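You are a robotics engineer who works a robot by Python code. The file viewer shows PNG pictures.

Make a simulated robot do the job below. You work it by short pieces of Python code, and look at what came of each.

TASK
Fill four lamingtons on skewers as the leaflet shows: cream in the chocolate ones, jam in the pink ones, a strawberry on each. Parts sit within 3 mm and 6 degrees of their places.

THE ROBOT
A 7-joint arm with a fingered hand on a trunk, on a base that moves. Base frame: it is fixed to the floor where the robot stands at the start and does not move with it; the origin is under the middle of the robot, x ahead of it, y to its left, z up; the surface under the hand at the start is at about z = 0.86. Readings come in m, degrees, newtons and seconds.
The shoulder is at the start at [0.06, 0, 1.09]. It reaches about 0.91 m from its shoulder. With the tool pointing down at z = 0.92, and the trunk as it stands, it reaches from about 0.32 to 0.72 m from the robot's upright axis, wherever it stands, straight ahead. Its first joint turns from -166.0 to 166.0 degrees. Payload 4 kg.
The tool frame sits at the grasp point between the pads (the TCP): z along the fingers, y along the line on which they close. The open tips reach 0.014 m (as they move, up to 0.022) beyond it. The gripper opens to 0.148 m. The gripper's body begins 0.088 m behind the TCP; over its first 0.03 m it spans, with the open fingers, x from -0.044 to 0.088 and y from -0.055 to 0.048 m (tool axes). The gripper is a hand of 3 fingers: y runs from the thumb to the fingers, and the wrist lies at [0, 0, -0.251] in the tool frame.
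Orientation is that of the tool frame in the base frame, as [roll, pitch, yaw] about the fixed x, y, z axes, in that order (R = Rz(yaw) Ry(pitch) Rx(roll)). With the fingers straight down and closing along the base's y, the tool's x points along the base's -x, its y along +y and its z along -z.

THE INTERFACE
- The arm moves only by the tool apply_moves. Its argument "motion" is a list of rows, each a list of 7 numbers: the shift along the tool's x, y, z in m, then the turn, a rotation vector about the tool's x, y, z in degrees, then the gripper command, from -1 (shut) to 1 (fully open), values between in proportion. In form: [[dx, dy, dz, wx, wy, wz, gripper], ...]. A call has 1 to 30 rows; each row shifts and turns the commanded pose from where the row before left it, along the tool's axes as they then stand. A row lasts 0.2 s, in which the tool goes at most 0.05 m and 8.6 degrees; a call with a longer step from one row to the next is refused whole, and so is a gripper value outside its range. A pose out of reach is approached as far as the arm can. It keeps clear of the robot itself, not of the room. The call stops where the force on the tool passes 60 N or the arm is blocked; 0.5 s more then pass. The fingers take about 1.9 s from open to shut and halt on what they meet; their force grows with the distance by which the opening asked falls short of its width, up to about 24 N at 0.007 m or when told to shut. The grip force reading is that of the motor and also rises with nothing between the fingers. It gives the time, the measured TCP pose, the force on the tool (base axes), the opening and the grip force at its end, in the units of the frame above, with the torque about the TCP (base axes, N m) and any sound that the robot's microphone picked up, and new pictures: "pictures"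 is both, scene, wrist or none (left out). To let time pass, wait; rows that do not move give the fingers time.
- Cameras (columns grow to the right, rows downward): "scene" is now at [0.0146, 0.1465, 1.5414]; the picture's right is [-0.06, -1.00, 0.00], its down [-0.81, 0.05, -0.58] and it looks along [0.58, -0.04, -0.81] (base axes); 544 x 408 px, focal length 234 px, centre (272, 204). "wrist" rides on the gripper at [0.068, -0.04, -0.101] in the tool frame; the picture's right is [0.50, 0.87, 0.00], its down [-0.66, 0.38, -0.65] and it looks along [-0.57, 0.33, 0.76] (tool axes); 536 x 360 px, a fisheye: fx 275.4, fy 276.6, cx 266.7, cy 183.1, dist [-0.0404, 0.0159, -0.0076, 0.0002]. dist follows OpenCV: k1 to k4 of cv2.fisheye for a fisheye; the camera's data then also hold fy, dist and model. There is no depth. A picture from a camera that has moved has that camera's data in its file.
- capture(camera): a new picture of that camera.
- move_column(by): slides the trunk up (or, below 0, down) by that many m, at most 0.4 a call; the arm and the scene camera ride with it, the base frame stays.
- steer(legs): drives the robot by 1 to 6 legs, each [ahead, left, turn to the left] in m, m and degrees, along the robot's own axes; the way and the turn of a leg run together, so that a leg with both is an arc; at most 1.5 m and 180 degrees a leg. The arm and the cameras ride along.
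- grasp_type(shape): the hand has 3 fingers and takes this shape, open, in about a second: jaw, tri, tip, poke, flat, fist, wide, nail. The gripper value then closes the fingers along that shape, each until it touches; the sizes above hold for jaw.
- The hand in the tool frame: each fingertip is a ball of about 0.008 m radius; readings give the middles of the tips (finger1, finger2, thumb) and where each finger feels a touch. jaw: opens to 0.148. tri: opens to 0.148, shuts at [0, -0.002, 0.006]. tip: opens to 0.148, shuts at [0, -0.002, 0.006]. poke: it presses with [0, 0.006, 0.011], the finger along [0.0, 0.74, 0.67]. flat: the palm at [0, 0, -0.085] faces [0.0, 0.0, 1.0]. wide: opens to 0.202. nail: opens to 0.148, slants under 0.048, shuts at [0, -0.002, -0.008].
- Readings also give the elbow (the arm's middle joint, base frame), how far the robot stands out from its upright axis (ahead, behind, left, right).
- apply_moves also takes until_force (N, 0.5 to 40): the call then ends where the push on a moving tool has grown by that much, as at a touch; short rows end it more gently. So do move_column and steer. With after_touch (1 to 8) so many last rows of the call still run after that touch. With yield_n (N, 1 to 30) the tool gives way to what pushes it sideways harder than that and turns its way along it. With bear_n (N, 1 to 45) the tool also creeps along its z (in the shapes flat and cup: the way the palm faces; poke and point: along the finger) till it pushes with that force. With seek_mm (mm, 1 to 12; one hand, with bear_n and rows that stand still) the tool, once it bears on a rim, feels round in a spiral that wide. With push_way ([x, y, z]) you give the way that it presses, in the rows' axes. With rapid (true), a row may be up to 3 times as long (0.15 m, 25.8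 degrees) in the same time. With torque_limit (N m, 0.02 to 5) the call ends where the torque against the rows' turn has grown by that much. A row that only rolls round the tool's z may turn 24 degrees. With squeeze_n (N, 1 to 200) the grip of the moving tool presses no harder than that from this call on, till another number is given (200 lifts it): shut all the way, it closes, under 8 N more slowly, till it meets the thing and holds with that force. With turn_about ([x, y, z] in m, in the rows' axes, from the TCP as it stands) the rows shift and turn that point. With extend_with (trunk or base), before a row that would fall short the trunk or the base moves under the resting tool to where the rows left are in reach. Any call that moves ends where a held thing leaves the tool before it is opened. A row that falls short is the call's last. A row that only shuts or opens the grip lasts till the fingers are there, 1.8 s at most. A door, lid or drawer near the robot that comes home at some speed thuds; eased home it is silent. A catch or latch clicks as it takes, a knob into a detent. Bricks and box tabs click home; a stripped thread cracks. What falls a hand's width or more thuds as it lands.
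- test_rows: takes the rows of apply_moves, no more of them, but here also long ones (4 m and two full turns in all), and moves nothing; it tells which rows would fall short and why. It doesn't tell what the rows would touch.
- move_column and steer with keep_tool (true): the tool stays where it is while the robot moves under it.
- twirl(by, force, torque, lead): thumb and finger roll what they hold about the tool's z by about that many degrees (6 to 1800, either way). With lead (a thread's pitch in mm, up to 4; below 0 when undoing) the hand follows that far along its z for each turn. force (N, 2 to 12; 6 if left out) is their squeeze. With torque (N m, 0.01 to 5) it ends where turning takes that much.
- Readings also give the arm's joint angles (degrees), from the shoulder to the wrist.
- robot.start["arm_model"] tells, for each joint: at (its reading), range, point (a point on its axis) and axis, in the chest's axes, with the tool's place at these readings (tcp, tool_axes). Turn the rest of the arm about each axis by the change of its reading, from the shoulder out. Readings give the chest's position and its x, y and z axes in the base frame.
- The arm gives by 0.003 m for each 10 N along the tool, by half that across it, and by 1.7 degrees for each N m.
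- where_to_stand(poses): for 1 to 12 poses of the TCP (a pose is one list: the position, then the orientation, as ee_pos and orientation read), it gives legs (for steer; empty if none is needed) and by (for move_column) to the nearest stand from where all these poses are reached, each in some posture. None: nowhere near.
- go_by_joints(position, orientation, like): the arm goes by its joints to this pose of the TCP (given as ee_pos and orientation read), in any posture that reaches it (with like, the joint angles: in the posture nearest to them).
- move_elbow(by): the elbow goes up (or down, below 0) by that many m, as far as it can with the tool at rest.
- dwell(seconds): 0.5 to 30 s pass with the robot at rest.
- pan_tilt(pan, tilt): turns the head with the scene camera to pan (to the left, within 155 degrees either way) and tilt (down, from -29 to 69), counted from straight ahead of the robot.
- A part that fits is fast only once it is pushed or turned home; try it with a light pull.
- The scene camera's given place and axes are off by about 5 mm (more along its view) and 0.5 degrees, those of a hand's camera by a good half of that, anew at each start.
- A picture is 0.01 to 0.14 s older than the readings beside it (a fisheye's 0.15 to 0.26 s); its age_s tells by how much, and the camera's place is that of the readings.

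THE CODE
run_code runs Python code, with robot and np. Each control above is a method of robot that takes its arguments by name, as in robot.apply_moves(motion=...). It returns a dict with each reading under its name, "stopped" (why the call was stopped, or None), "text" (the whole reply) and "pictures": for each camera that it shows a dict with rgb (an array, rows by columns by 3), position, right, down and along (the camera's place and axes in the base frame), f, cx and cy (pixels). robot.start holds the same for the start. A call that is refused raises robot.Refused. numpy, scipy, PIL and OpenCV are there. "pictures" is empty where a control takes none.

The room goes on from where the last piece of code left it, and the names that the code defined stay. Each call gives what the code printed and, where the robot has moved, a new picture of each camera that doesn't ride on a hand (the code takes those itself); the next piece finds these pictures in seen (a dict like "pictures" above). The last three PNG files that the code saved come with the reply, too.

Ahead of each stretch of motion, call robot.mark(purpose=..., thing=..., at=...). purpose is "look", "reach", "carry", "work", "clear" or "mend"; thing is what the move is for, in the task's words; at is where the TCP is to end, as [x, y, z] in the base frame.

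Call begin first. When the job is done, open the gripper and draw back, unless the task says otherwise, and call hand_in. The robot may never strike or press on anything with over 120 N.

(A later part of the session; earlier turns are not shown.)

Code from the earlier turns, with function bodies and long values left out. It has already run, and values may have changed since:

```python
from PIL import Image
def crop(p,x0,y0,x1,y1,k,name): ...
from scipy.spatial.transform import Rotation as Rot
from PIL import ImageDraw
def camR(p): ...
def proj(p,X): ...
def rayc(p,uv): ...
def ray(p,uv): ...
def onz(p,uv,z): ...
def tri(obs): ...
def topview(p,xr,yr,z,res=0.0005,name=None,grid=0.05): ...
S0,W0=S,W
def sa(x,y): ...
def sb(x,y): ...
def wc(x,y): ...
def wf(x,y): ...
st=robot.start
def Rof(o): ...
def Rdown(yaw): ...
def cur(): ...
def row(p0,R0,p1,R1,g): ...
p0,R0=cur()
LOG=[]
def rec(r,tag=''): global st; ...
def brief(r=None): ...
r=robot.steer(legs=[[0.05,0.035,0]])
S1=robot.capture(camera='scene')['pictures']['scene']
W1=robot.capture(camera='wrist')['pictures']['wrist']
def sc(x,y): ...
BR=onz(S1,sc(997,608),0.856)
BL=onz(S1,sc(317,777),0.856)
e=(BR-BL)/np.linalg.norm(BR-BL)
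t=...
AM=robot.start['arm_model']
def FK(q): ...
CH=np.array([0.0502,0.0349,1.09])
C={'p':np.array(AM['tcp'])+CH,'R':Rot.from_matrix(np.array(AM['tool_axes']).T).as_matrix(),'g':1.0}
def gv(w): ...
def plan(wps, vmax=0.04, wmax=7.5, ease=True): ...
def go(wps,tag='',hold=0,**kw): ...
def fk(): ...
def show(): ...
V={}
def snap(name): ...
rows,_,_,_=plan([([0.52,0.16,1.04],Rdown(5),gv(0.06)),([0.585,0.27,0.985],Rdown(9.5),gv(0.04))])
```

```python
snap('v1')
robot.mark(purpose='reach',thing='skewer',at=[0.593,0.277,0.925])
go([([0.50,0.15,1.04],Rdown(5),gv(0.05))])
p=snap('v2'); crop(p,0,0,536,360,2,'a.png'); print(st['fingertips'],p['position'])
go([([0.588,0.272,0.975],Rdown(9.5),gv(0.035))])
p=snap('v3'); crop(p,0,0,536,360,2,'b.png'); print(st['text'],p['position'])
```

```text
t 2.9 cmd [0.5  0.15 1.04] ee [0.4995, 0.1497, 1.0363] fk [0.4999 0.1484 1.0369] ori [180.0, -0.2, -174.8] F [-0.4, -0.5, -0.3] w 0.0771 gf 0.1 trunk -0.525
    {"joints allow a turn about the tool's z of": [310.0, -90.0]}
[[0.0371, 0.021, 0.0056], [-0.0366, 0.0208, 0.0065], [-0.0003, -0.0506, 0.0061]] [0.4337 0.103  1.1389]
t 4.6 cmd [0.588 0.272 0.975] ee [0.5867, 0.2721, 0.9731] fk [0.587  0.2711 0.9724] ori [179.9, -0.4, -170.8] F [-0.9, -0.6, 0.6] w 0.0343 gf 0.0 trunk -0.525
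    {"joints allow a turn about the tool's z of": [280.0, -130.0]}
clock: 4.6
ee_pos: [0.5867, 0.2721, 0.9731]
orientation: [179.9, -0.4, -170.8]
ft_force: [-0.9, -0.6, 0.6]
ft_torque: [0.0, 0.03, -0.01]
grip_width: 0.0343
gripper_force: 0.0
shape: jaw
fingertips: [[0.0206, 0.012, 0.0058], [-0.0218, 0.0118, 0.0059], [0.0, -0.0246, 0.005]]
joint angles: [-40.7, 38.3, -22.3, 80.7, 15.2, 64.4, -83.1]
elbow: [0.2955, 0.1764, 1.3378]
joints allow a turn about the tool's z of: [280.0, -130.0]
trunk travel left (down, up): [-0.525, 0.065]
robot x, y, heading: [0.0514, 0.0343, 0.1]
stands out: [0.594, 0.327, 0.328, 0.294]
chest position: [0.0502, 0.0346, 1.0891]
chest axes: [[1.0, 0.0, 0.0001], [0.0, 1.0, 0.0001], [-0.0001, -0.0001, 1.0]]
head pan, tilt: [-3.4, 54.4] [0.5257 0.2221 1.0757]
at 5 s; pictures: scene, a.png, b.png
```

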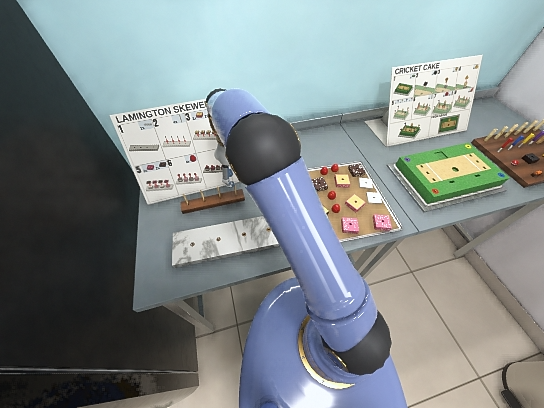

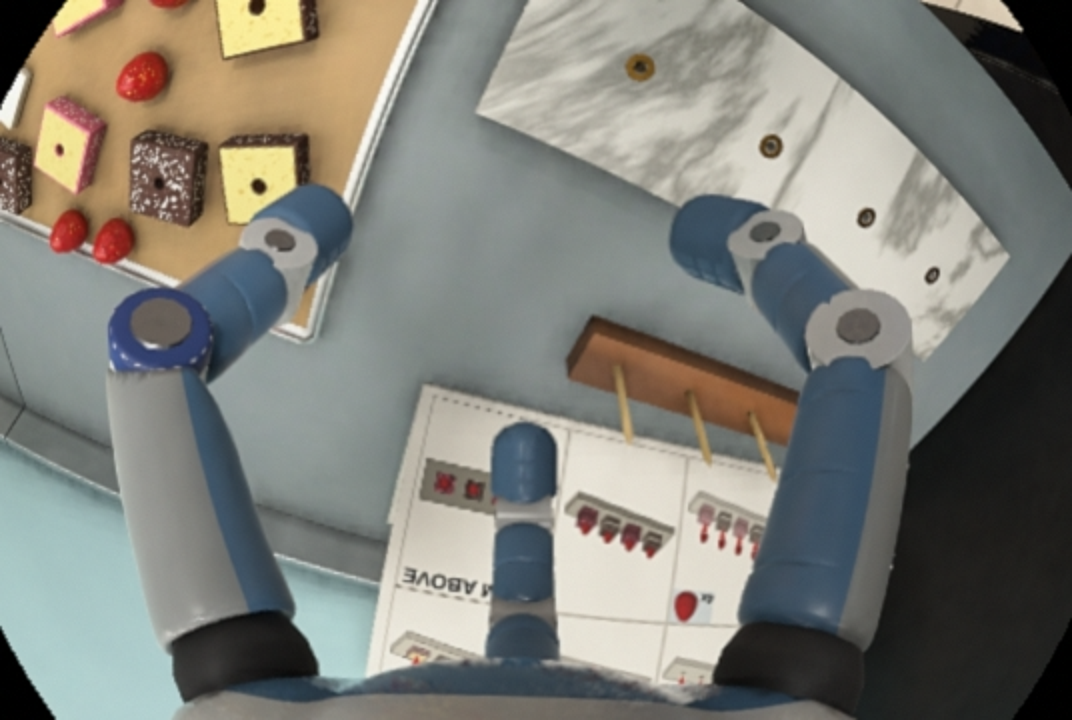

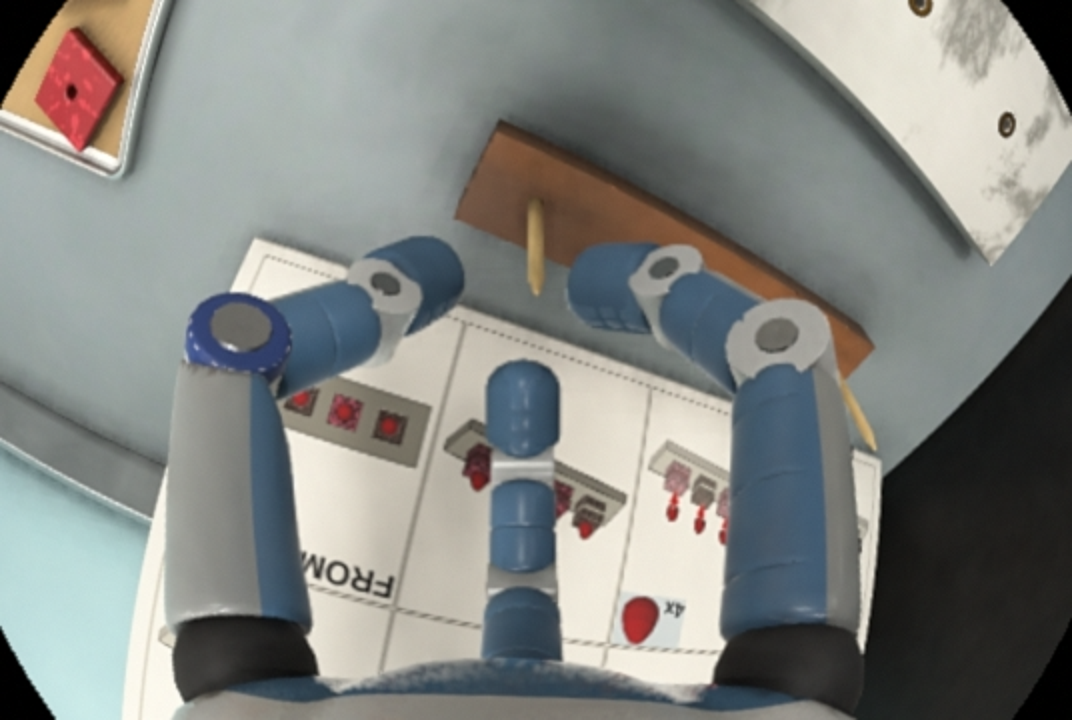

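```python
p=dict(W0); p['st']={k:v for k,v in robot.start.items() if k!='pictures'}; p['fk']=(FK(robot.start['joint angles'])[0]+[0,0,1.09],FK(robot.start['joint angles'])[1]); V['v0']=p
for k in ['v0','v1','v2','v3']:
    p=V[k]; pf,Rf=p['fk']; Rc=Rf.T@camR(p); print(k,Rf.T@(p['position']-pf),Rc.T.ravel())
tl=np.radians(40.75); az=np.radians(30)
rt=np.array([np.sin(az),np.cos(az),0]); al=np.array([-np.cos(az)*np.sin(tl),np.sin(az)*np.sin(tl),np.cos(tl)]); dn=np.cross(al,rt)
RC0=np.array([rt,dn,al]).T; PC0=np.array([0.0684,-0.0395,-0.1012]); print(RC0.T)
INTR={k:W0[k] for k in ['f','fy','cx','cy','dist','model']}
def mkcam(pos,R,rgb=None): return dict(INTR,position=np.array(pos),right=R[:,0],down=R[:,1],along=R[:,2],rgb=rgb)
def sil(cam,c,r,n=60):
    d=np.array(c)-cam['position']; L=np.linalg.norm(d); d/=L; a=np.cross(d,[0.3,0.5,0.1]); a/=np.linalg.norm(a); b=np.cross(d,a); s=r/L
    t=np.linspace(0,2*np.pi,n)[:,None]
    return proj(cam,cam['position']+d*np.sqrt(1-s*s)+s*(a*np.cos(t)+b*np.sin(t)))
def zoom(rgb,x0,y0,x1,y1,k,name=None,pts=(),lines=(),ticks=10):
    x0,y0,x1,y1=map(int,(x0,y0,x1,y1))
    im=Image.fromarray(rgb).crop((x0,y0,x1,y1)).resize(((x1-x0)*k,(y1-y0)*k),Image.BICUBIC); d=ImageDraw.Draw(im)
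    T=lambda q:((q[0]+0.5-x0)*k,(q[1]+0.5-y0)*k)
    for q in pts:
        u,v=T(q); d.line([(u-5,v),(u+5,v)],fill=(0,255,0)); d.line([(u,v-5),(u,v+5)],fill=(0,255,0))
    for L in lines: d.line([T(q) for q in L],fill=(0,255,0))
    if ticks:
        for x in range(-(-x0//ticks)*ticks,x1,ticks): u,_=T((x,0)); d.line([(u,0),(u,6)],fill=(255,255,0)); d.text((u-8,7),str(x),fill=(255,255,0))
        for y in range(-(-y0//ticks)*ticks,y1,ticks): _,v=T((0,y)); d.line([(0,v),(6,v)],fill=(255,255,0)); d.text((8,v-5),str(y),fill=(255,255,0))
    if name: im.save(name)
    return im
ct=mkcam(PC0,RC0)
zoom(V['v3']['rgb'],170,85,370,245,6,'a.png',lines=[sil(ct,c,0.008) for c in V['v3']['st']['fingertips']])
zoom(V['v1']['rgb'],60,50,470,290,3,'b.png',lines=[sil(ct,c,0.008) for c in V['v1']['st']['fingertips']],ticks=20)
```

```text
v0 [ 0.0683 -0.0386 -0.1016] [ 0.4994  0.8664  0.0018 -0.6553  0.379  -0.6535 -0.5668  0.3252  0.757 ]
v1 [ 0.0701 -0.039  -0.1007] [ 0.5001  0.8659 -0.0003 -0.6566  0.379  -0.6521 -0.5646  0.3264  0.7581]
v2 [ 0.0704 -0.0394 -0.1017] [ 0.5002  0.8659  0.0009 -0.6535  0.3782 -0.6557 -0.5681  0.3274  0.755 ]
v3 [ 0.0692 -0.0386 -0.1027] [ 0.5018  0.865  -0.001  -0.6539  0.3786 -0.6551 -0.5662  0.3294  0.7556]
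[[ 0.5     0.866   0.    ]
 [-0.6561  0.3788 -0.6528]
 [-0.5653  0.3264  0.7576]]
at 5 s; pictures: a.png, b.png
```

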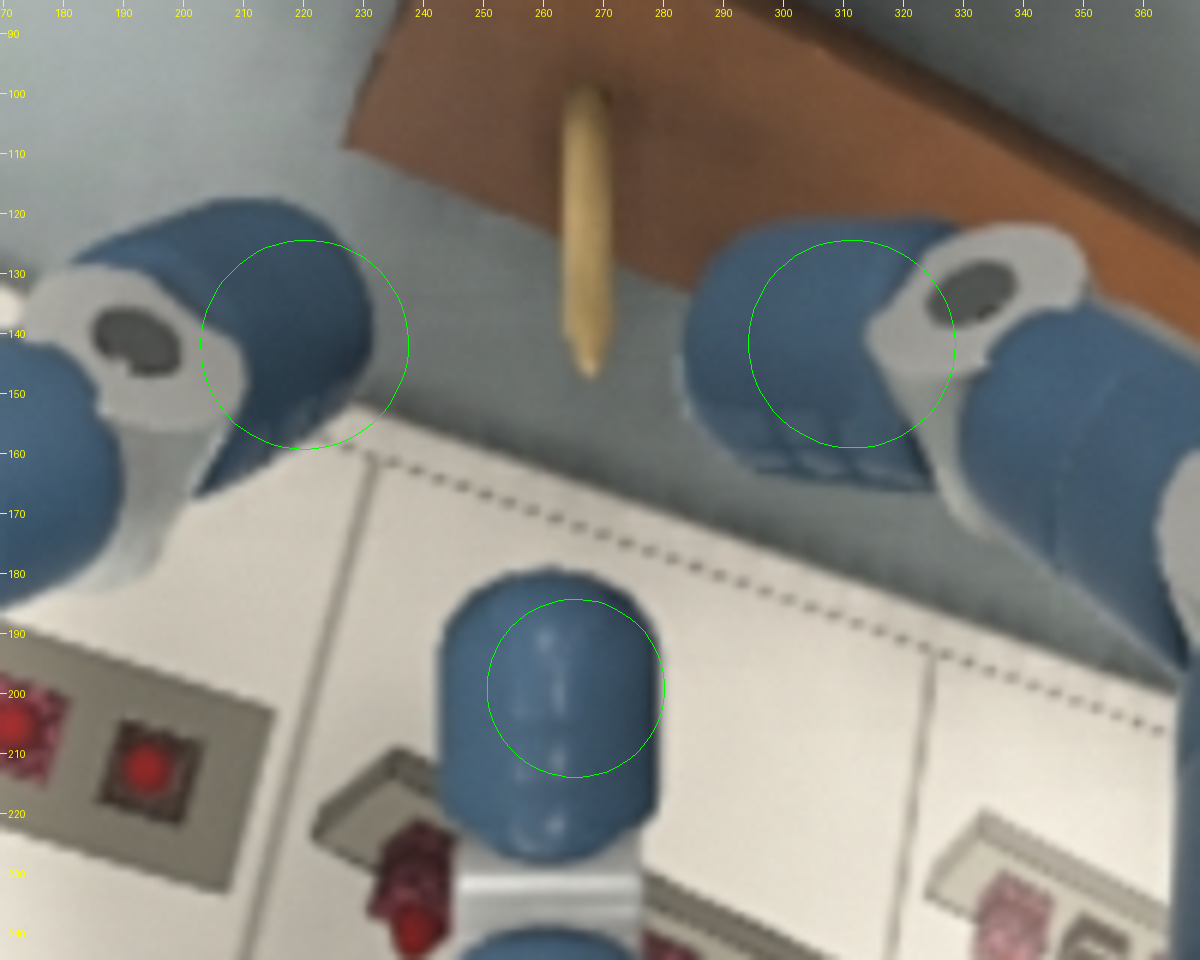

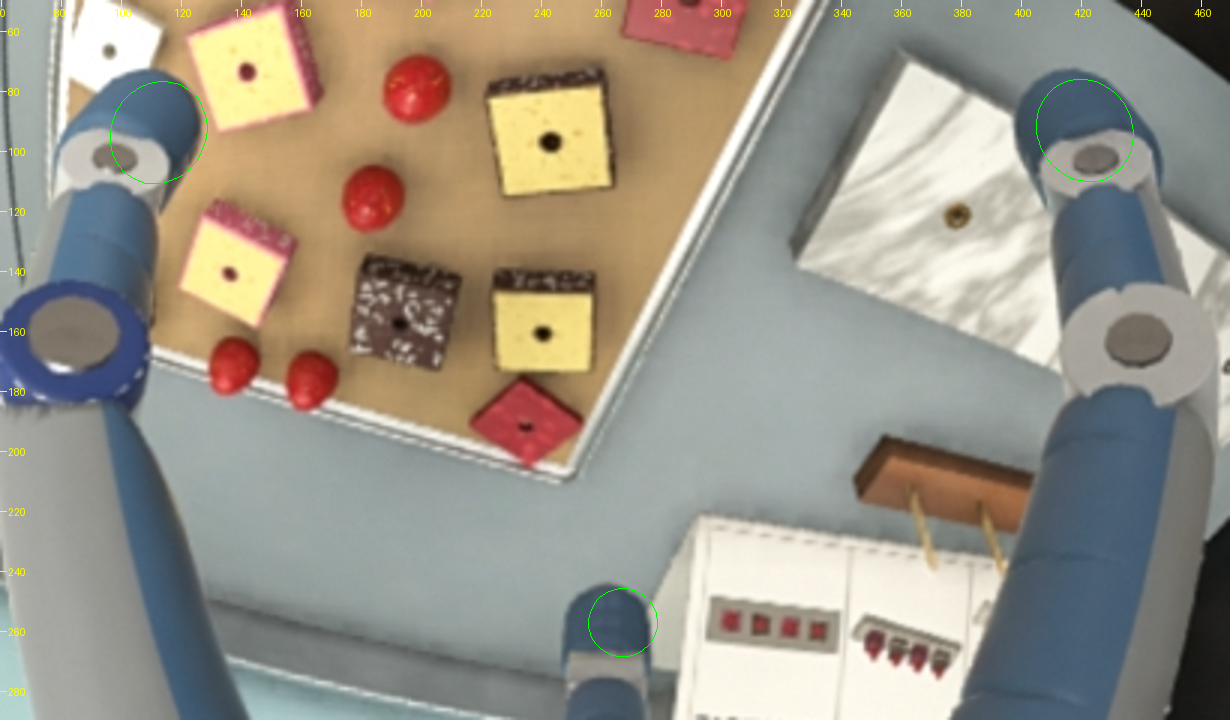

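```python
def blob(rgb,uv,r=6,mode='dark'):
    g=rgb.astype(float).mean(2) if mode!='blue' else rgb[...,2].astype(float)
    if mode=='red': g=rgb[...,0].astype(float)
    u,v=uv
    for it in range(4):
        x0,x1,y0,y1=int(max(0,round(u-r-2))),int(min(536,round(u+r+3))),int(max(0,round(v-r-2))),int(min(360,round(v+r+3)))
        Y,X=np.mgrid[y0:y1,x0:x1]; G=g[y0:y1,x0:x1]; d=np.hypot(X-u,Y-v)
        bg=np.median(G[(d>r)&(d<r+2)]); lo=np.percentile(G[d<=r],8)
        w=np.clip(((bg-G)/(bg-lo)-0.3)/0.4,0,1)*(d<=r)
        u,v=(w*X).sum()/w.sum(),(w*Y).sum()/w.sum()
    return np.array([u,v])
OBS={}
def addb(view,name,uv,r=6,mode='dark'):
    q=blob(V[view]['rgb'],uv,r,mode); OBS[(view,name)]=q; return q
for n,(x,y) in dict(jamA=(584,188),jamB=(482,434),cbA=(498,276),cbB=(493,383),ptA=(412,141),ptB=(257,86),pbA=(308,229),pbB=(298,346),h4=(746,314),h3=(819,345)).items(): addb('v0',n,wc(x,y),5,'blue' if n[0]=='h' else 'red')
for n,(x,y) in dict(pbA=(247,72),cbA=(550,142),pbB=(230,273),cbB=(543,333),jamB=(526,427),h4=(957,215),whA=(109,51)).items(): addb('v1',n,(60+x/3-.5,50+y/3-.5),6 if n=='h4' else 5,'blue' if n[0]=='h' else 'red')
for n,(x,y) in dict(pbB=(60,149),cbB=(259,187),h4=(640,67),h3=(770,146),h2=(866,217),h1=(932,275)).items(): addb('v2',n,wc(x,y),9 if n=='h4' else 7,'blue' if n[0]=='h' else 'red')
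for n,(x,y) in dict(jamB=(71,92),h1=(1007,124)).items(): addb('v3',n,wc(x,y),8 if n[0]=='h' else 6,'blue' if n[0]=='h' else 'red')
def sheet(items,name,h=14,k=7,cols=6):
    # items: (view,label,uv)
    n=len(items); rows=-(-n//cols); s=2*h*k; im=Image.new('RGB',(cols*s,rows*s))
    for i,(v,l,q) in enumerate(items):
        x0,y0=int(round(q[0]))-h,int(round(q[1]))-h
        t=zoom(V[v]['rgb'],x0,y0,x0+2*h,y0+2*h,k,pts=[q],ticks=0); ImageDraw.Draw(t).text((2,2),'%s %s %.1f,%.1f'%(v,l,q[0],q[1]),fill=(255,0,255))
        im.paste(t,((i%cols)*s,(i//cols)*s))
    im.save(name)
sheet([(v,n,q) for (v,n),q in OBS.items()],'a.png')
G={('v0','sk4t'):wf(285,681),('v0','sk3t'):wf(107,666),('v1','sk4t'):(60+933/3-.5,50+568/3-.5),('v2','sk4t'):wc(630,443),('v2','sk3t'):wc(709,463),('v3','sk4t'):(267.8,147),('v3','sk1t'):wc(875,451),
('v0','rkF'):wc(684,463),('v1','rkF'):(60+856/3-.5,50+497/3-.5),('v2','rkF'):wc(568,372),('v3','rkF'):(226.5,109),
('v0','stF'):wc(648,344),('v1','stF'):(60+796/3-.5,50+265/3-.5),('v2','stF'):wc(477,111),
('v0','lf'):wc(585,482),('v1','lf'):(60+699/3-.5,50+515/3-.5),('v2','lf'):wc(424,384),('v3','lf'):wc(254,238),
('v0','stNL'):wc(976,366),('v2','stNL'):wc(1009,257),('v2','stFL'):wc(925,360),('v3','stFL'):wc(990,263)}
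sheet([(v,n,q) for (v,n),q in G.items()],'b.png',h=10,k=10)
```

```text
at 5 s; pictures: a.png, b.png
```

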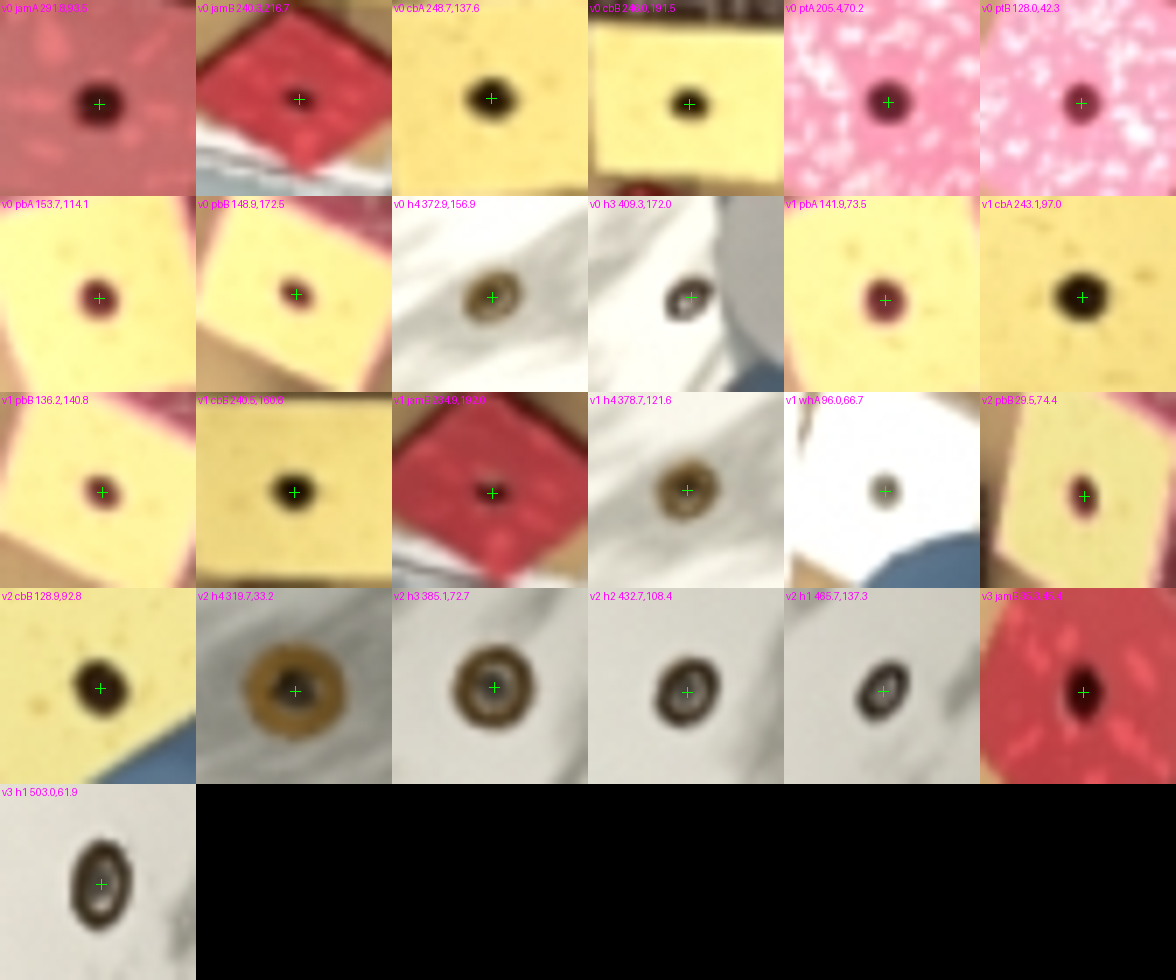

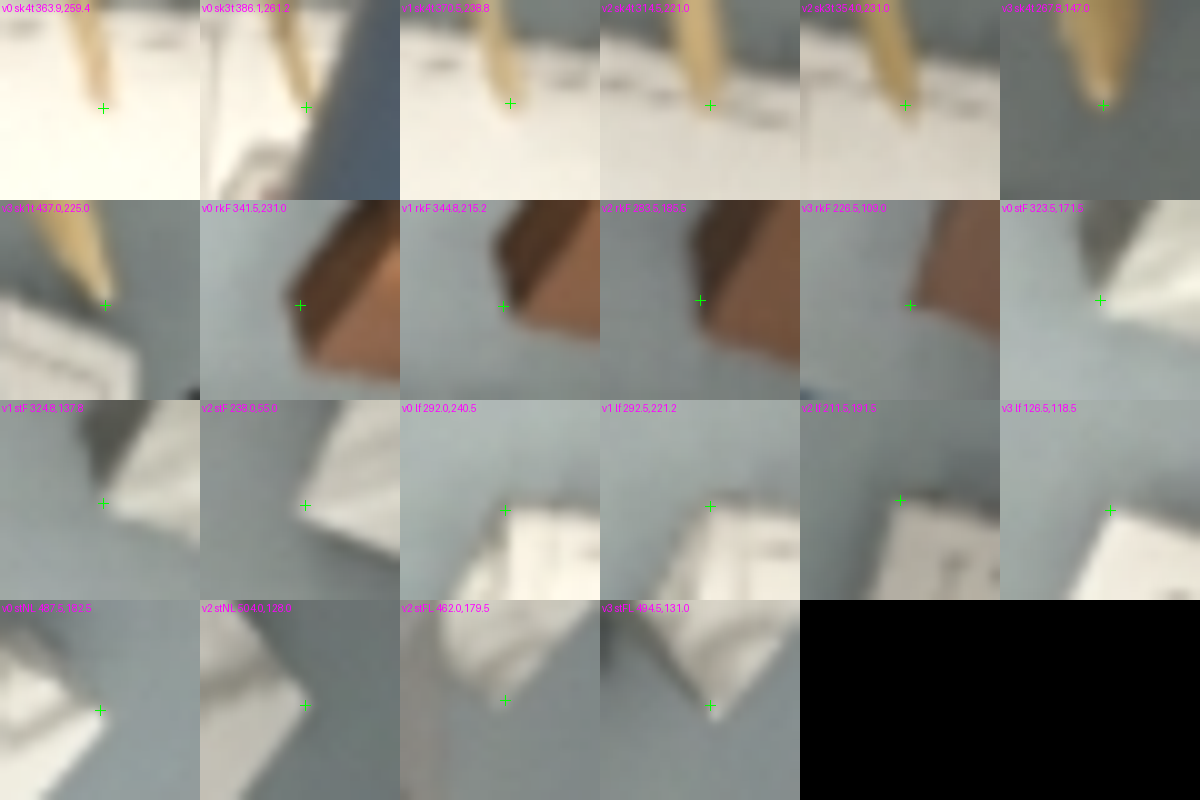

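```python
adj={('v0','sk3t'):(.5,0),('v2','sk3t'):(.5,1.5),('v2','sk4t'):(0,.5),('v1','sk4t'):(0,.5),('v0','rkF'):(.3,6),('v1','rkF'):(.5,1.5),('v2','rkF'):(0,3.2),('v0','stF'):(.2,1.6),('v1','stF'):(.3,1),('v2','stF'):(-1,.8),('v0','lf'):(.3,.2),('v2','lf'):(-.6,.2),('v0','stNL'):(1,.7),('v2','stNL'):(.8,-.2),('v2','stFL'):(-.4,1),('v3','stFL'):(.3,1.6)}
SIG={}
for k,q in G.items(): OBS[k]=np.array(q)+adj.get(k,(0,0)); SIG[k]=0.8
OBS[('v0','h3')]+=(-0.3,0.2)
from scipy.ndimage import map_coordinates
def edge_pts(rgb,c,r0,r1,angs):
    out=[]
    for a in np.radians(angs):
        rr=np.arange(r0,r1,0.25); u=c[0]+rr*np.cos(a); v=c[1]+rr*np.sin(a)
        f=np.stack([map_coordinates(rgb[...,i].astype(float),[v,u],order=1) for i in range(3)],1)
        gsig=np.linalg.norm(f[6:]-f[:-6],axis=1); i=np.argmax(gsig); lo,hi=max(0,i-4),min(len(gsig),i+5); w=np.clip(gsig[lo:hi]-0.6*gsig[i],0,None)
        r=(rr[3:-3][lo:hi]*w).sum()/w.sum(); out.append([c[0]+r*np.cos(a),c[1]+r*np.sin(a)])
    return np.array(out)
FT=[] # view, finger index, points
spec={'v3':[(0,(304,141),np.arange(120,260,12)),(1,(261,197),np.arange(185,360,14)),(2,(211,138),np.arange(-80,30,12))],
      'v2':[(0,(355,118),np.arange(140,265,12)),(1,(261.5,227),np.arange(185,360,14)),(2,(155,112),np.arange(-90,20,12))],
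      'v0':[(0,(417,92),np.arange(180,300,12)),(1,(262,258),np.arange(185,360,14)),(2,(108,92),np.arange(-110,10,12))]}
ims=[]
for v,L in spec.items():
    for fi,c,an in L:
        e=edge_pts(V[v]['rgb'],c,9 if fi==1 else 14,23 if fi==1 else 27,an); FT.append((v,fi,e)); ims.append(zoom(V[v]['rgb'],c[0]-30,c[1]-30,c[0]+30,c[1]+30,5,pts=e,ticks=0))
im=Image.new('RGB',(900,900))
for i,t in enumerate(ims): im.paste(t,((i%3)*300,(i//3)*300))
im.save('a.png')
```

```text
at 5 s; pictures: a.png
```

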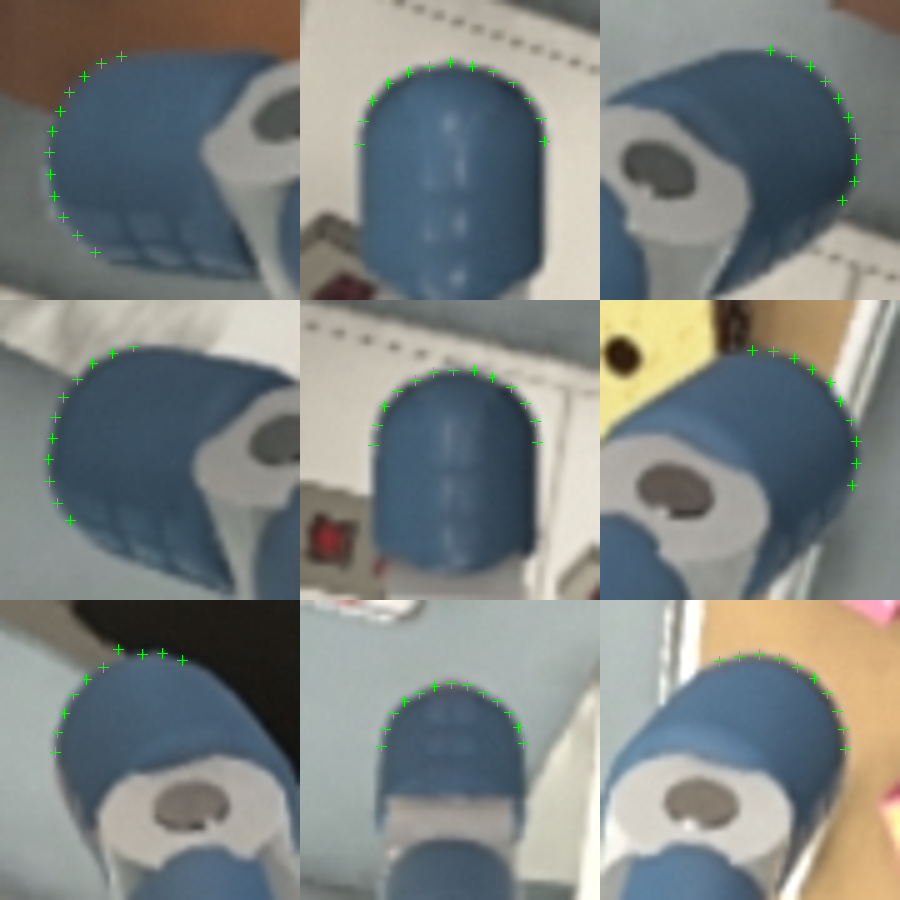

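```python
from scipy.optimize import least_squares
from scipy.sparse import lil_matrix
def prior(p):
    pf,Rf=p['fk']; s=p['st']; Re=Rof(s['orientation']); Rc=camR(p)@RC0.T
    R=Rot.from_matrix([Rf,Rf,Re,Rc]).mean().as_matrix()
    pc=p['position']-R@PC0
    return 0.4*pf+0.3*np.array(s['ee_pos'])+0.3*pc, R
PT={}; POSE={}; MOUNT={'x':np.zeros(6)}; FM={'x':np.array([0.0095,0,0])}
def mount(x=None):
    x=MOUNT['x'] if x is None else x
    return PC0+x[:3], RC0@Rot.from_rotvec(x[3:]).as_matrix()
def camof(pose,mx=None,rgb=None):
    pc,Rc=mount(mx); return mkcam(pose[0]+pose[1]@pc,pose[1]@Rc,rgb)
def cam(v): return camof(POSE.get(v) or prior(V[v]),rgb=V[v]['rgb'])
EXTRA=[]  # functions (pts dict, poses dict, mount x) -> residual list
def BA(verbose=True,skip=()):
    names=sorted({n for (v,n) in OBS if n not in skip}); names=[n for n in names if sum(1 for (v,m) in OBS if m==n)>=2]
    views=sorted({v for (v,n) in OBS if n in names}); pri={v:prior(V[v]) for v in views}
    for n in names:
        if n not in PT: PT[n]=tri([(cam(v),q) for (v,m),q in OBS.items() if m==n])[0]
    fv=sorted({v for v,_,_ in FT})
    x0=np.concatenate([MOUNT['x'],FM['x'],np.zeros(len(fv)*4),np.zeros(6*len(views))]+[PT[n] for n in names]); o1=9; o2=o1+4*len(fv); o3=o2+6*len(views)
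    byv={v:[(names.index(n),q,SIG.get((v,n),0.4)) for (u,n),q in OBS.items() if u==v and n in names] for v in views}
    byv={v:(np.array([a[0] for a in L]),np.array([a[1] for a in L]),np.array([a[2] for a in L])) for v,L in byv.items()}
    def unpack(x):
        poses={v:(pri[v][0]+x[o2+6*i:o2+6*i+3],Rot.from_rotvec(x[o2+6*i+3:o2+6*i+6]).as_matrix()@pri[v][1]) for i,v in enumerate(views)}
        return poses,x[o3:].reshape(-1,3)
    def f(x):
        poses,X=unpack(x); r=[x[:3]/0.003,x[3:6]/np.radians(0.35),(x[6:9]-[0.0095,0,0])/[0.002,0.0015,0.0015]]
        r.append((x[o2:o3].reshape(-1,6)/([0.0005]*3+[np.radians(0.07)]*3)).ravel())
        pc,Rc=mount(x[:6])
        for j,v in enumerate(fv): r.append(x[o1+4*j:o1+4*j+4]/[0.0004,0.0004,0.0004,0.003 if v=='v2' else 0.0003])
        for v,fi,e in FT:
            j=fv.index(v); c=np.array(V[v]['st']['fingertips'][fi]); u=np.array([c[0],c[1],0]); u/=np.linalg.norm(u)
            c=c+u*(x[7]+x[o1+4*j+fi]+x[o1+4*j+3])+[0,0,x[8]]; d=rayc(INTR,e)@Rc.T
            r.append((np.linalg.norm(np.cross(d,c-pc),axis=1)-x[6])/0.0006)
        for v in views:
            i,q,s=byv[v]; r.append(((proj(camof(poses[v],x[:6]),X[i])-q)/s[:,None]).ravel())
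        for e in EXTRA: r.append(np.atleast_1d(e(dict(zip(names,X)),poses,x[:6])))
        return np.concatenate(r)
    s=least_squares(f,x0,x_scale=0.001,loss='soft_l1',f_scale=2); poses,X=unpack(s.x)
    MOUNT['x']=s.x[:6]; FM['x']=s.x[6:9]; POSE.update(poses); PT.update(zip(names,X))
    sd=np.sqrt(np.diag(np.linalg.inv(s.jac.T@s.jac)))
    print('mount mm',s.x[:3]*1e3,'deg',np.degrees(s.x[3:6]),'sd',sd[:3]*1e3,np.degrees(sd[3:6]),'finger',s.x[6:9]*1e3,'cost',s.cost,len(s.fun)-len(s.x))
    if verbose:
        for i,v in enumerate(views):
            j,q,sg=byv[v]; e=proj(cam(v),X[j])-q
            print(v,'dpos',np.round(s.x[o2+6*i:o2+6*i+3]*1e3,2),'drot',np.round(np.degrees(s.x[o2+6*i+3:o2+6*i+6]),2),'rms',np.round(np.sqrt((e**2).mean()),2),[(names[a],np.round(b,1)) for a,b in zip(j,e) if np.abs(b).max()>1])
        for i,n in enumerate(names): print(n,X[i],np.round(sd[o3+3*i:o3+3*i+3]*1e3,1))
BA()
```

```text
mount mm [0.001  2.0993 2.2967] deg [-0.3125  0.3296 -0.2187] sd [0.8418 0.5402 1.647 ] [0.1406 0.1844 0.1271] finger [ 9.8631 -0.6038 -0.5124] cost 39.05972094825495 139
v0 dpos [-0.28  0.02 -0.01] drot [0.   0.02 0.02] rms 0.17 []
v1 dpos [0.54 0.21 0.33] drot [ 0.02 -0.07  0.01] rms 0.15 []
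v2 dpos [ 0.3  -0.61  0.06] drot [ 0.01  0.   -0.1 ] rms 0.42 [('sk4t', array([-1.4,  0.4])), ('rkF', array([-1.1,  0.3]))]
v3 dpos [-0.56  0.31 -0.4 ] drot [0.   0.   0.01] rms 0.25 []
cbA [ 0.5074 -0.0058  0.8777] [2.7 1.3 5.4]
cbB [0.6004 0.0385 0.8744] [1.5 0.9 2.3]
h1 [0.396  0.4121 0.8729] [1.4 2.3 2.8]
h3 [0.4256 0.2469 0.8796] [1.  1.7 2.9]
h4 [0.4398 0.1696 0.8774] [1.  1.1 2.4]
jamB [0.6678 0.0613 0.8661] [1.3 1.  2. ]
lf [0.6868 0.1895 0.8601] [2.  1.1 2.6]
pbA [ 0.5357 -0.1395  0.8784] [3.1 1.5 5.4]
pbB [ 0.6473 -0.1186  0.8719] [1.8 1.1 2.6]
rkF [0.6169 0.2604 0.8726] [1.7 1.2 2.8]
sk3t [0.5847 0.3478 0.9279] [ 6.8 10.8  8.8]
sk4t [0.5937 0.283  0.9343] [1.6 1.4 2.8]
stF [0.5039 0.1206 0.8791] [1.4 1.2 3. ]
stFL [0.4404 0.4852 0.8708] [1.7 5.6 4.6]
stNL [0.3333 0.4498 0.8818] [1.9 7.1 5.4]
at 5 s; pictures: none, as the robot has not moved
```

```python
def toolpt(uv,axis,val):
    pc,Rc=mount(); d=rayc(INTR,uv)@Rc.T; return pc+d*(val-pc[axis])/d[axis]
print('thumb joints',toolpt(wc(240,327),0,0.011),toolpt(wc(385,283),0,0.009),toolpt(wc(160,322),0,0.011),toolpt(wc(279,240),0,0.009))
OFF={'p':np.zeros(3),'R':np.eye(3)}
def setoff(v):
    p,R=POSE.get(v) or prior(V[v]); pc,Rc=V[v]['cmd']; OFF['p']=p-pc; OFF['R']=R@Rc.T
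    print('off',OFF['p']*1e3,Rot.from_matrix(OFF['R']).as_rotvec(degrees=True))
def T(p,yaw=None,w=None,v=None):
    R=None if yaw is None else OFF['R'].T@(Rdown(yaw) if np.isscalar(yaw) else yaw)
    t=(np.array(p,float)-OFF['p'],R,None if w is None else gv(w))
    return t if v is None else t+(v,)
setoff('v2'); setoff('v3')
go([T([0.5937,0.283,0.95],9.5,0.026),T([0.5937,0.283,0.924],9.5,0.026,0.02)])
p=snap('v4'); crop(p,0,0,536,360,2,'a.png'); setoff('v4')
c=cam('v4'); zoom(p['rgb'],190,90,350,240,6,'b.png',pts=[proj(c,PT['sk4t'])],lines=[proj(camof((np.zeros(3),np.eye(3))),np.array([[0,0,z] for z in np.linspace(-0.02,0.06,9)]))])
```

```text
thumb joints [ 0.011  -0.0526 -0.0421] [ 0.009  -0.0344 -0.0147] [ 0.011  -0.0636 -0.0477] [ 0.009  -0.0562 -0.0159]
off [-0.4878 -1.7971 -3.0238] [-0.0392  0.1571  0.0956]
off [-1.8763 -0.04   -2.2824] [-0.0224  0.4079 -0.3016]
t 5.6 cmd [0.5956 0.283  0.9263] ee [0.5971, 0.2819, 0.9247] fk [0.5976 0.2829 0.925 ] ori [-179.9, 0.1, -170.3] F [0.3, -0.4, 0.1] w 0.0249 gf 0.1 trunk -0.525
    {"joints allow a turn about the tool's z of": [280.0, -130.0]}
off [ 1.9561 -0.6476 -1.6295] [-0.0241  0.2742 -0.0889]
at 6 s; pictures: scene, a.png, b.png
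```

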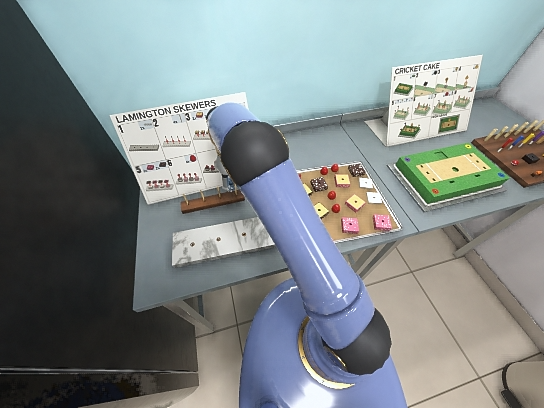

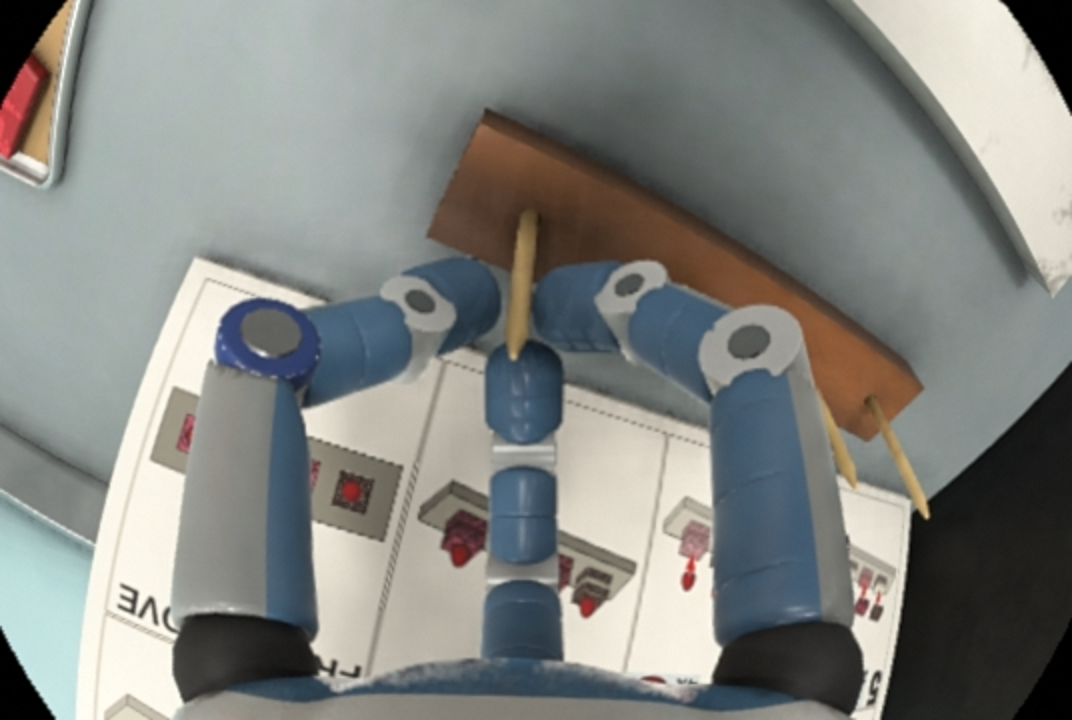

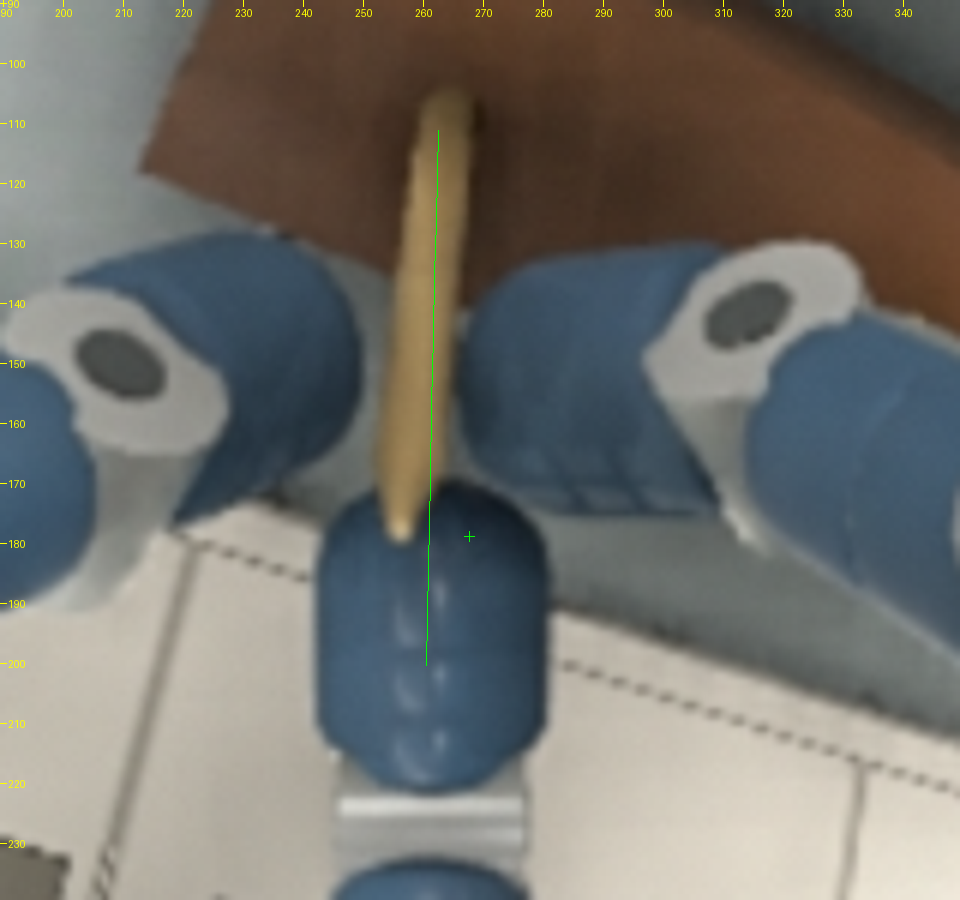

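```python
print(st['text'])
p2=snap('v4b'); print(p2['position'],p['position'])
ct=camof((np.zeros(3),np.eye(3)))
zoom(p2['rgb'],190,90,350,240,6,'a.png',lines=[sil(ct,c_,0.0098) for c_ in st['fingertips']])
c=cam('v4')
sheet([('v4',n,proj(c,PT[n])) for n in ['rkF','lf','stFL']]+[('v4','sk1t',wc(927,518)),('v4','sk2t',wc(855,487)),('v4','sk1b',wc(872,400)),('v4','rkN',wc(487,109)),('v3','rkN',wc(501,119)),('v2','rkN',wc(591,316)),('v4','rkNL',wc(924,386)),('v3','rkNL',wc(875,346)),('v4','rkFL',wc(868,441))],'b.png',h=10,k=10)
```

```text
clock: 5.6
ee_pos: [0.5971, 0.2819, 0.9247]
orientation: [-179.9, 0.1, -170.3]
ft_force: [0.3, -0.4, 0.1]
ft_torque: [0.04, -0.01, 0.03]
grip_width: 0.0249
gripper_force: 0.1
shape: jaw
fingertips: [[0.0099, 0.0063, 0.0017], [-0.0096, 0.0068, 0.002], [0.0006, -0.0148, 0.0032]]
joint angles: [-39.8, 43.6, -20.3, 79.9, 16.1, 59.2, -83.3]
elbow: [0.315, 0.1869, 1.3113]
joints allow a turn about the tool's z of: [280.0, -130.0]
trunk travel left (down, up): [-0.525, 0.065]
robot x, y, heading: [0.0514, 0.0343, 0.1]
stands out: [0.599, 0.327, 0.328, 0.294]
chest position: [0.0504, 0.0348, 1.0891]
chest axes: [[1.0, 0.0, -0.0001], [0.0, 1.0, -0.0001], [0.0001, 0.0001, 1.0]]
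head pan, tilt: [-3.4, 54.4]
[0.5368 0.2318 1.0253] [0.5369 0.2317 1.0252]
at 7 s; pictures: a.png, b.png
```

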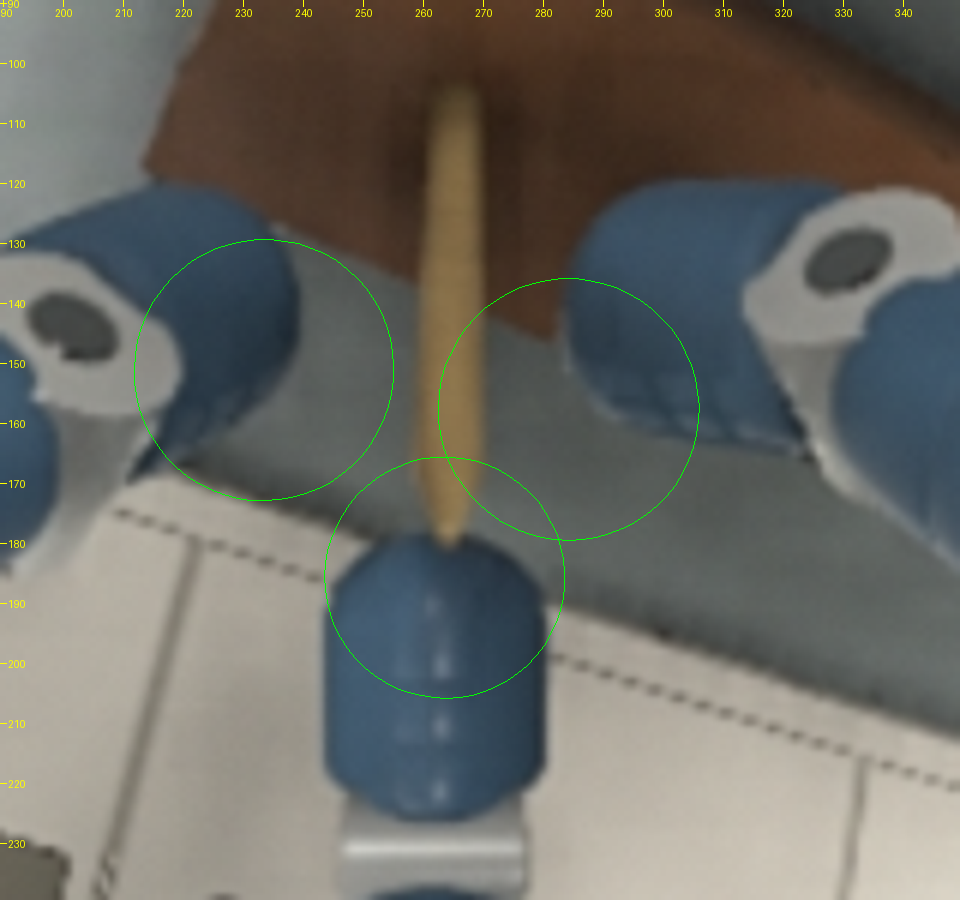

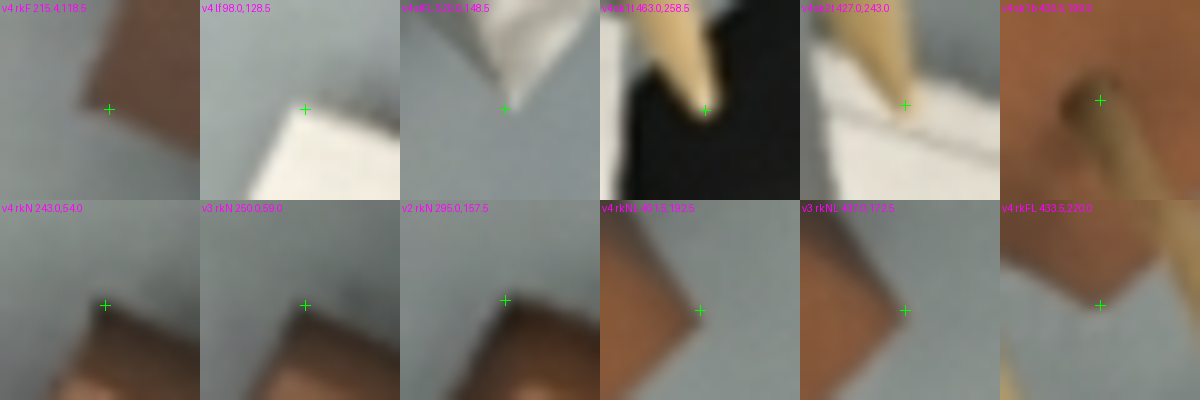

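```python
def add(v,n,q,s=0.7): OBS[(v,n)]=np.array(q,float); SIG[(v,n)]=s
add('v4','rkF',(212.5,118.0)); add('v4','lf',(96.9,127.9)); add('v4','stFL',(527.0,148.7)); add('v4','sk1t',(463.2,259)); add('v4','rkN',(242.3,53.3)); add('v3','rkN',(249.7,59.2)); add('v2','rkN',(295.5,157.2))
add('v4','rkNL',(462.1,193.7)); add('v3','rkNL',(437.3,173.3))
BA()
c=cam('v4'); print(POSE['v4'][0])
zr=PT['rkF'][2]
print('base v4b',onz(c,(265.3,106.8),zr),'base v3',onz(cam('v3'),(267.3,101.5),zr),'tip',onz(c,(264.3,180.3),PT['sk4t'][2]))
print(tri([(c,(264.3,180.3)),(cam('v3'),(267.8,147))]))
print('sk1 base',onz(c,(435,200.3),zr))
```

```text
mount mm [0.2297 2.329  2.331 ] deg [-0.3529  0.2099 -0.2678] sd [0.8195 0.509  1.6482] [0.1246 0.1604 0.1214] finger [ 9.8702 -0.5723 -0.5249] cost 42.73833689934811 150
v0 dpos [-0.31  0.06  0.01] drot [0.01 0.02 0.03] rms 0.18 []
v1 dpos [0.53 0.23 0.36] drot [ 0.02 -0.06  0.01] rms 0.15 []
v2 dpos [ 0.49 -0.7   0.09] drot [ 0.01 -0.   -0.13] rms 0.42 [('sk4t', array([-1.3,  0.2])), ('rkF', array([-1.3,  0.2]))]
v3 dpos [-0.54 -0.2  -0.27] drot [-0.01  0.01  0.02] rms 0.27 []
v4 dpos [-0.14  0.55 -0.18] drot [-0.01 -0.01 -0.  ] rms 0.25 []
cbA [ 0.5077 -0.0062  0.8779] [2.6 1.3 5.4]
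cbB [0.6007 0.038  0.8747] [1.5 0.9 2.3]
h1 [0.397  0.4104 0.8738] [1.3 2.1 2.7]
h3 [0.4261 0.247  0.879 ] [0.9 1.7 2.9]
h4 [0.4403 0.1695 0.877 ] [0.9 1.1 2.4]
jamB [0.6678 0.0608 0.8668] [1.2 1.  2. ]
lf [0.6869 0.1889 0.8604] [1.6 0.9 2.3]
pbA [ 0.536  -0.1398  0.8789] [3.1 1.5 5.4]
pbB [ 0.6473 -0.1189  0.8726] [1.8 1.1 2.6]
rkF [0.6169 0.2592 0.8736] [1.4 0.9 2.7]
rkN [0.5772 0.2502 0.8568] [1.2 0.9 3.2]
rkNL [0.5286 0.4689 0.8723] [1.  8.5 6.3]
sk1t [0.5548 0.4504 0.9371] [1.1 6.5 3.5]
sk3t [0.5859 0.3484 0.9271] [ 6.8 10.8  8.8]
sk4t [0.5937 0.2824 0.9346] [1.5 1.4 2.7]
stF [0.5043 0.1203 0.879 ] [1.4 1.2 3.1]
stFL [0.4418 0.4789 0.8755] [1.6 4.2 3.3]
stNL [0.3339 0.4506 0.8805] [1.9 7.1 5.4]
[0.5974 0.2829 0.9245]
base v4b [0.5908 0.2795 0.8736] base v3 [0.5918 0.2806 0.8736] tip [0.5947 0.2827 0.9346]
(array([0.5917, 0.2803, 0.9392]), [array([0.0714, 0.0072]), array([-0.0499, -0.0045])])
sk1 base [0.5543 0.4477 0.8736]
at 7 s; pictures: none, as the robot has not moved
```

```python
setoff('v4')
go([T([0.592,0.2808,0.924],9.5,0.026)],hold=1)
p=snap('v5'); print(st['fingertips'],st['joint angles']); setoff('v5')
def axisline(zs=np.linspace(-0.02,0.06,9)): return proj(camof((np.zeros(3),np.eye(3))),np.array([[0,0,z] for z in zs]))
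c=cam('v5'); zoom(p['rgb'],190,90,350,240,6,'a.png',pts=[proj(c,PT['sk4t']),proj(c,PT['rkF'])]+list(axisline([0.0504,0,-0.012])),lines=[axisline()])
```

```text
off [ 1.8195 -0.0943 -1.8073] [-0.0295  0.2633 -0.0917]
t 7.2 cmd [0.5902 0.2809 0.9258] ee [0.5912, 0.2788, 0.9236] fk [0.5912 0.2799 0.9242] ori [-180.0, 0.2, -170.3] F [0.1, -0.5, -0.5] w 0.0269 gf 0.0 trunk -0.525
    {"joints allow a turn about the tool's z of": [280.0, -130.0]}
[[0.0177, 0.0111, 0.0054], [-0.0176, 0.0109, 0.0054], [-0.0001, -0.021, 0.0056]] [-40.1, 42.5, -20.3, 82.1, 16.0, 58.1, -83.4]
off [ 0.7248 -1.5139 -2.044 ] [0.0021 0.0912 0.1015]
at 7 s; pictures: scene, a.png
```

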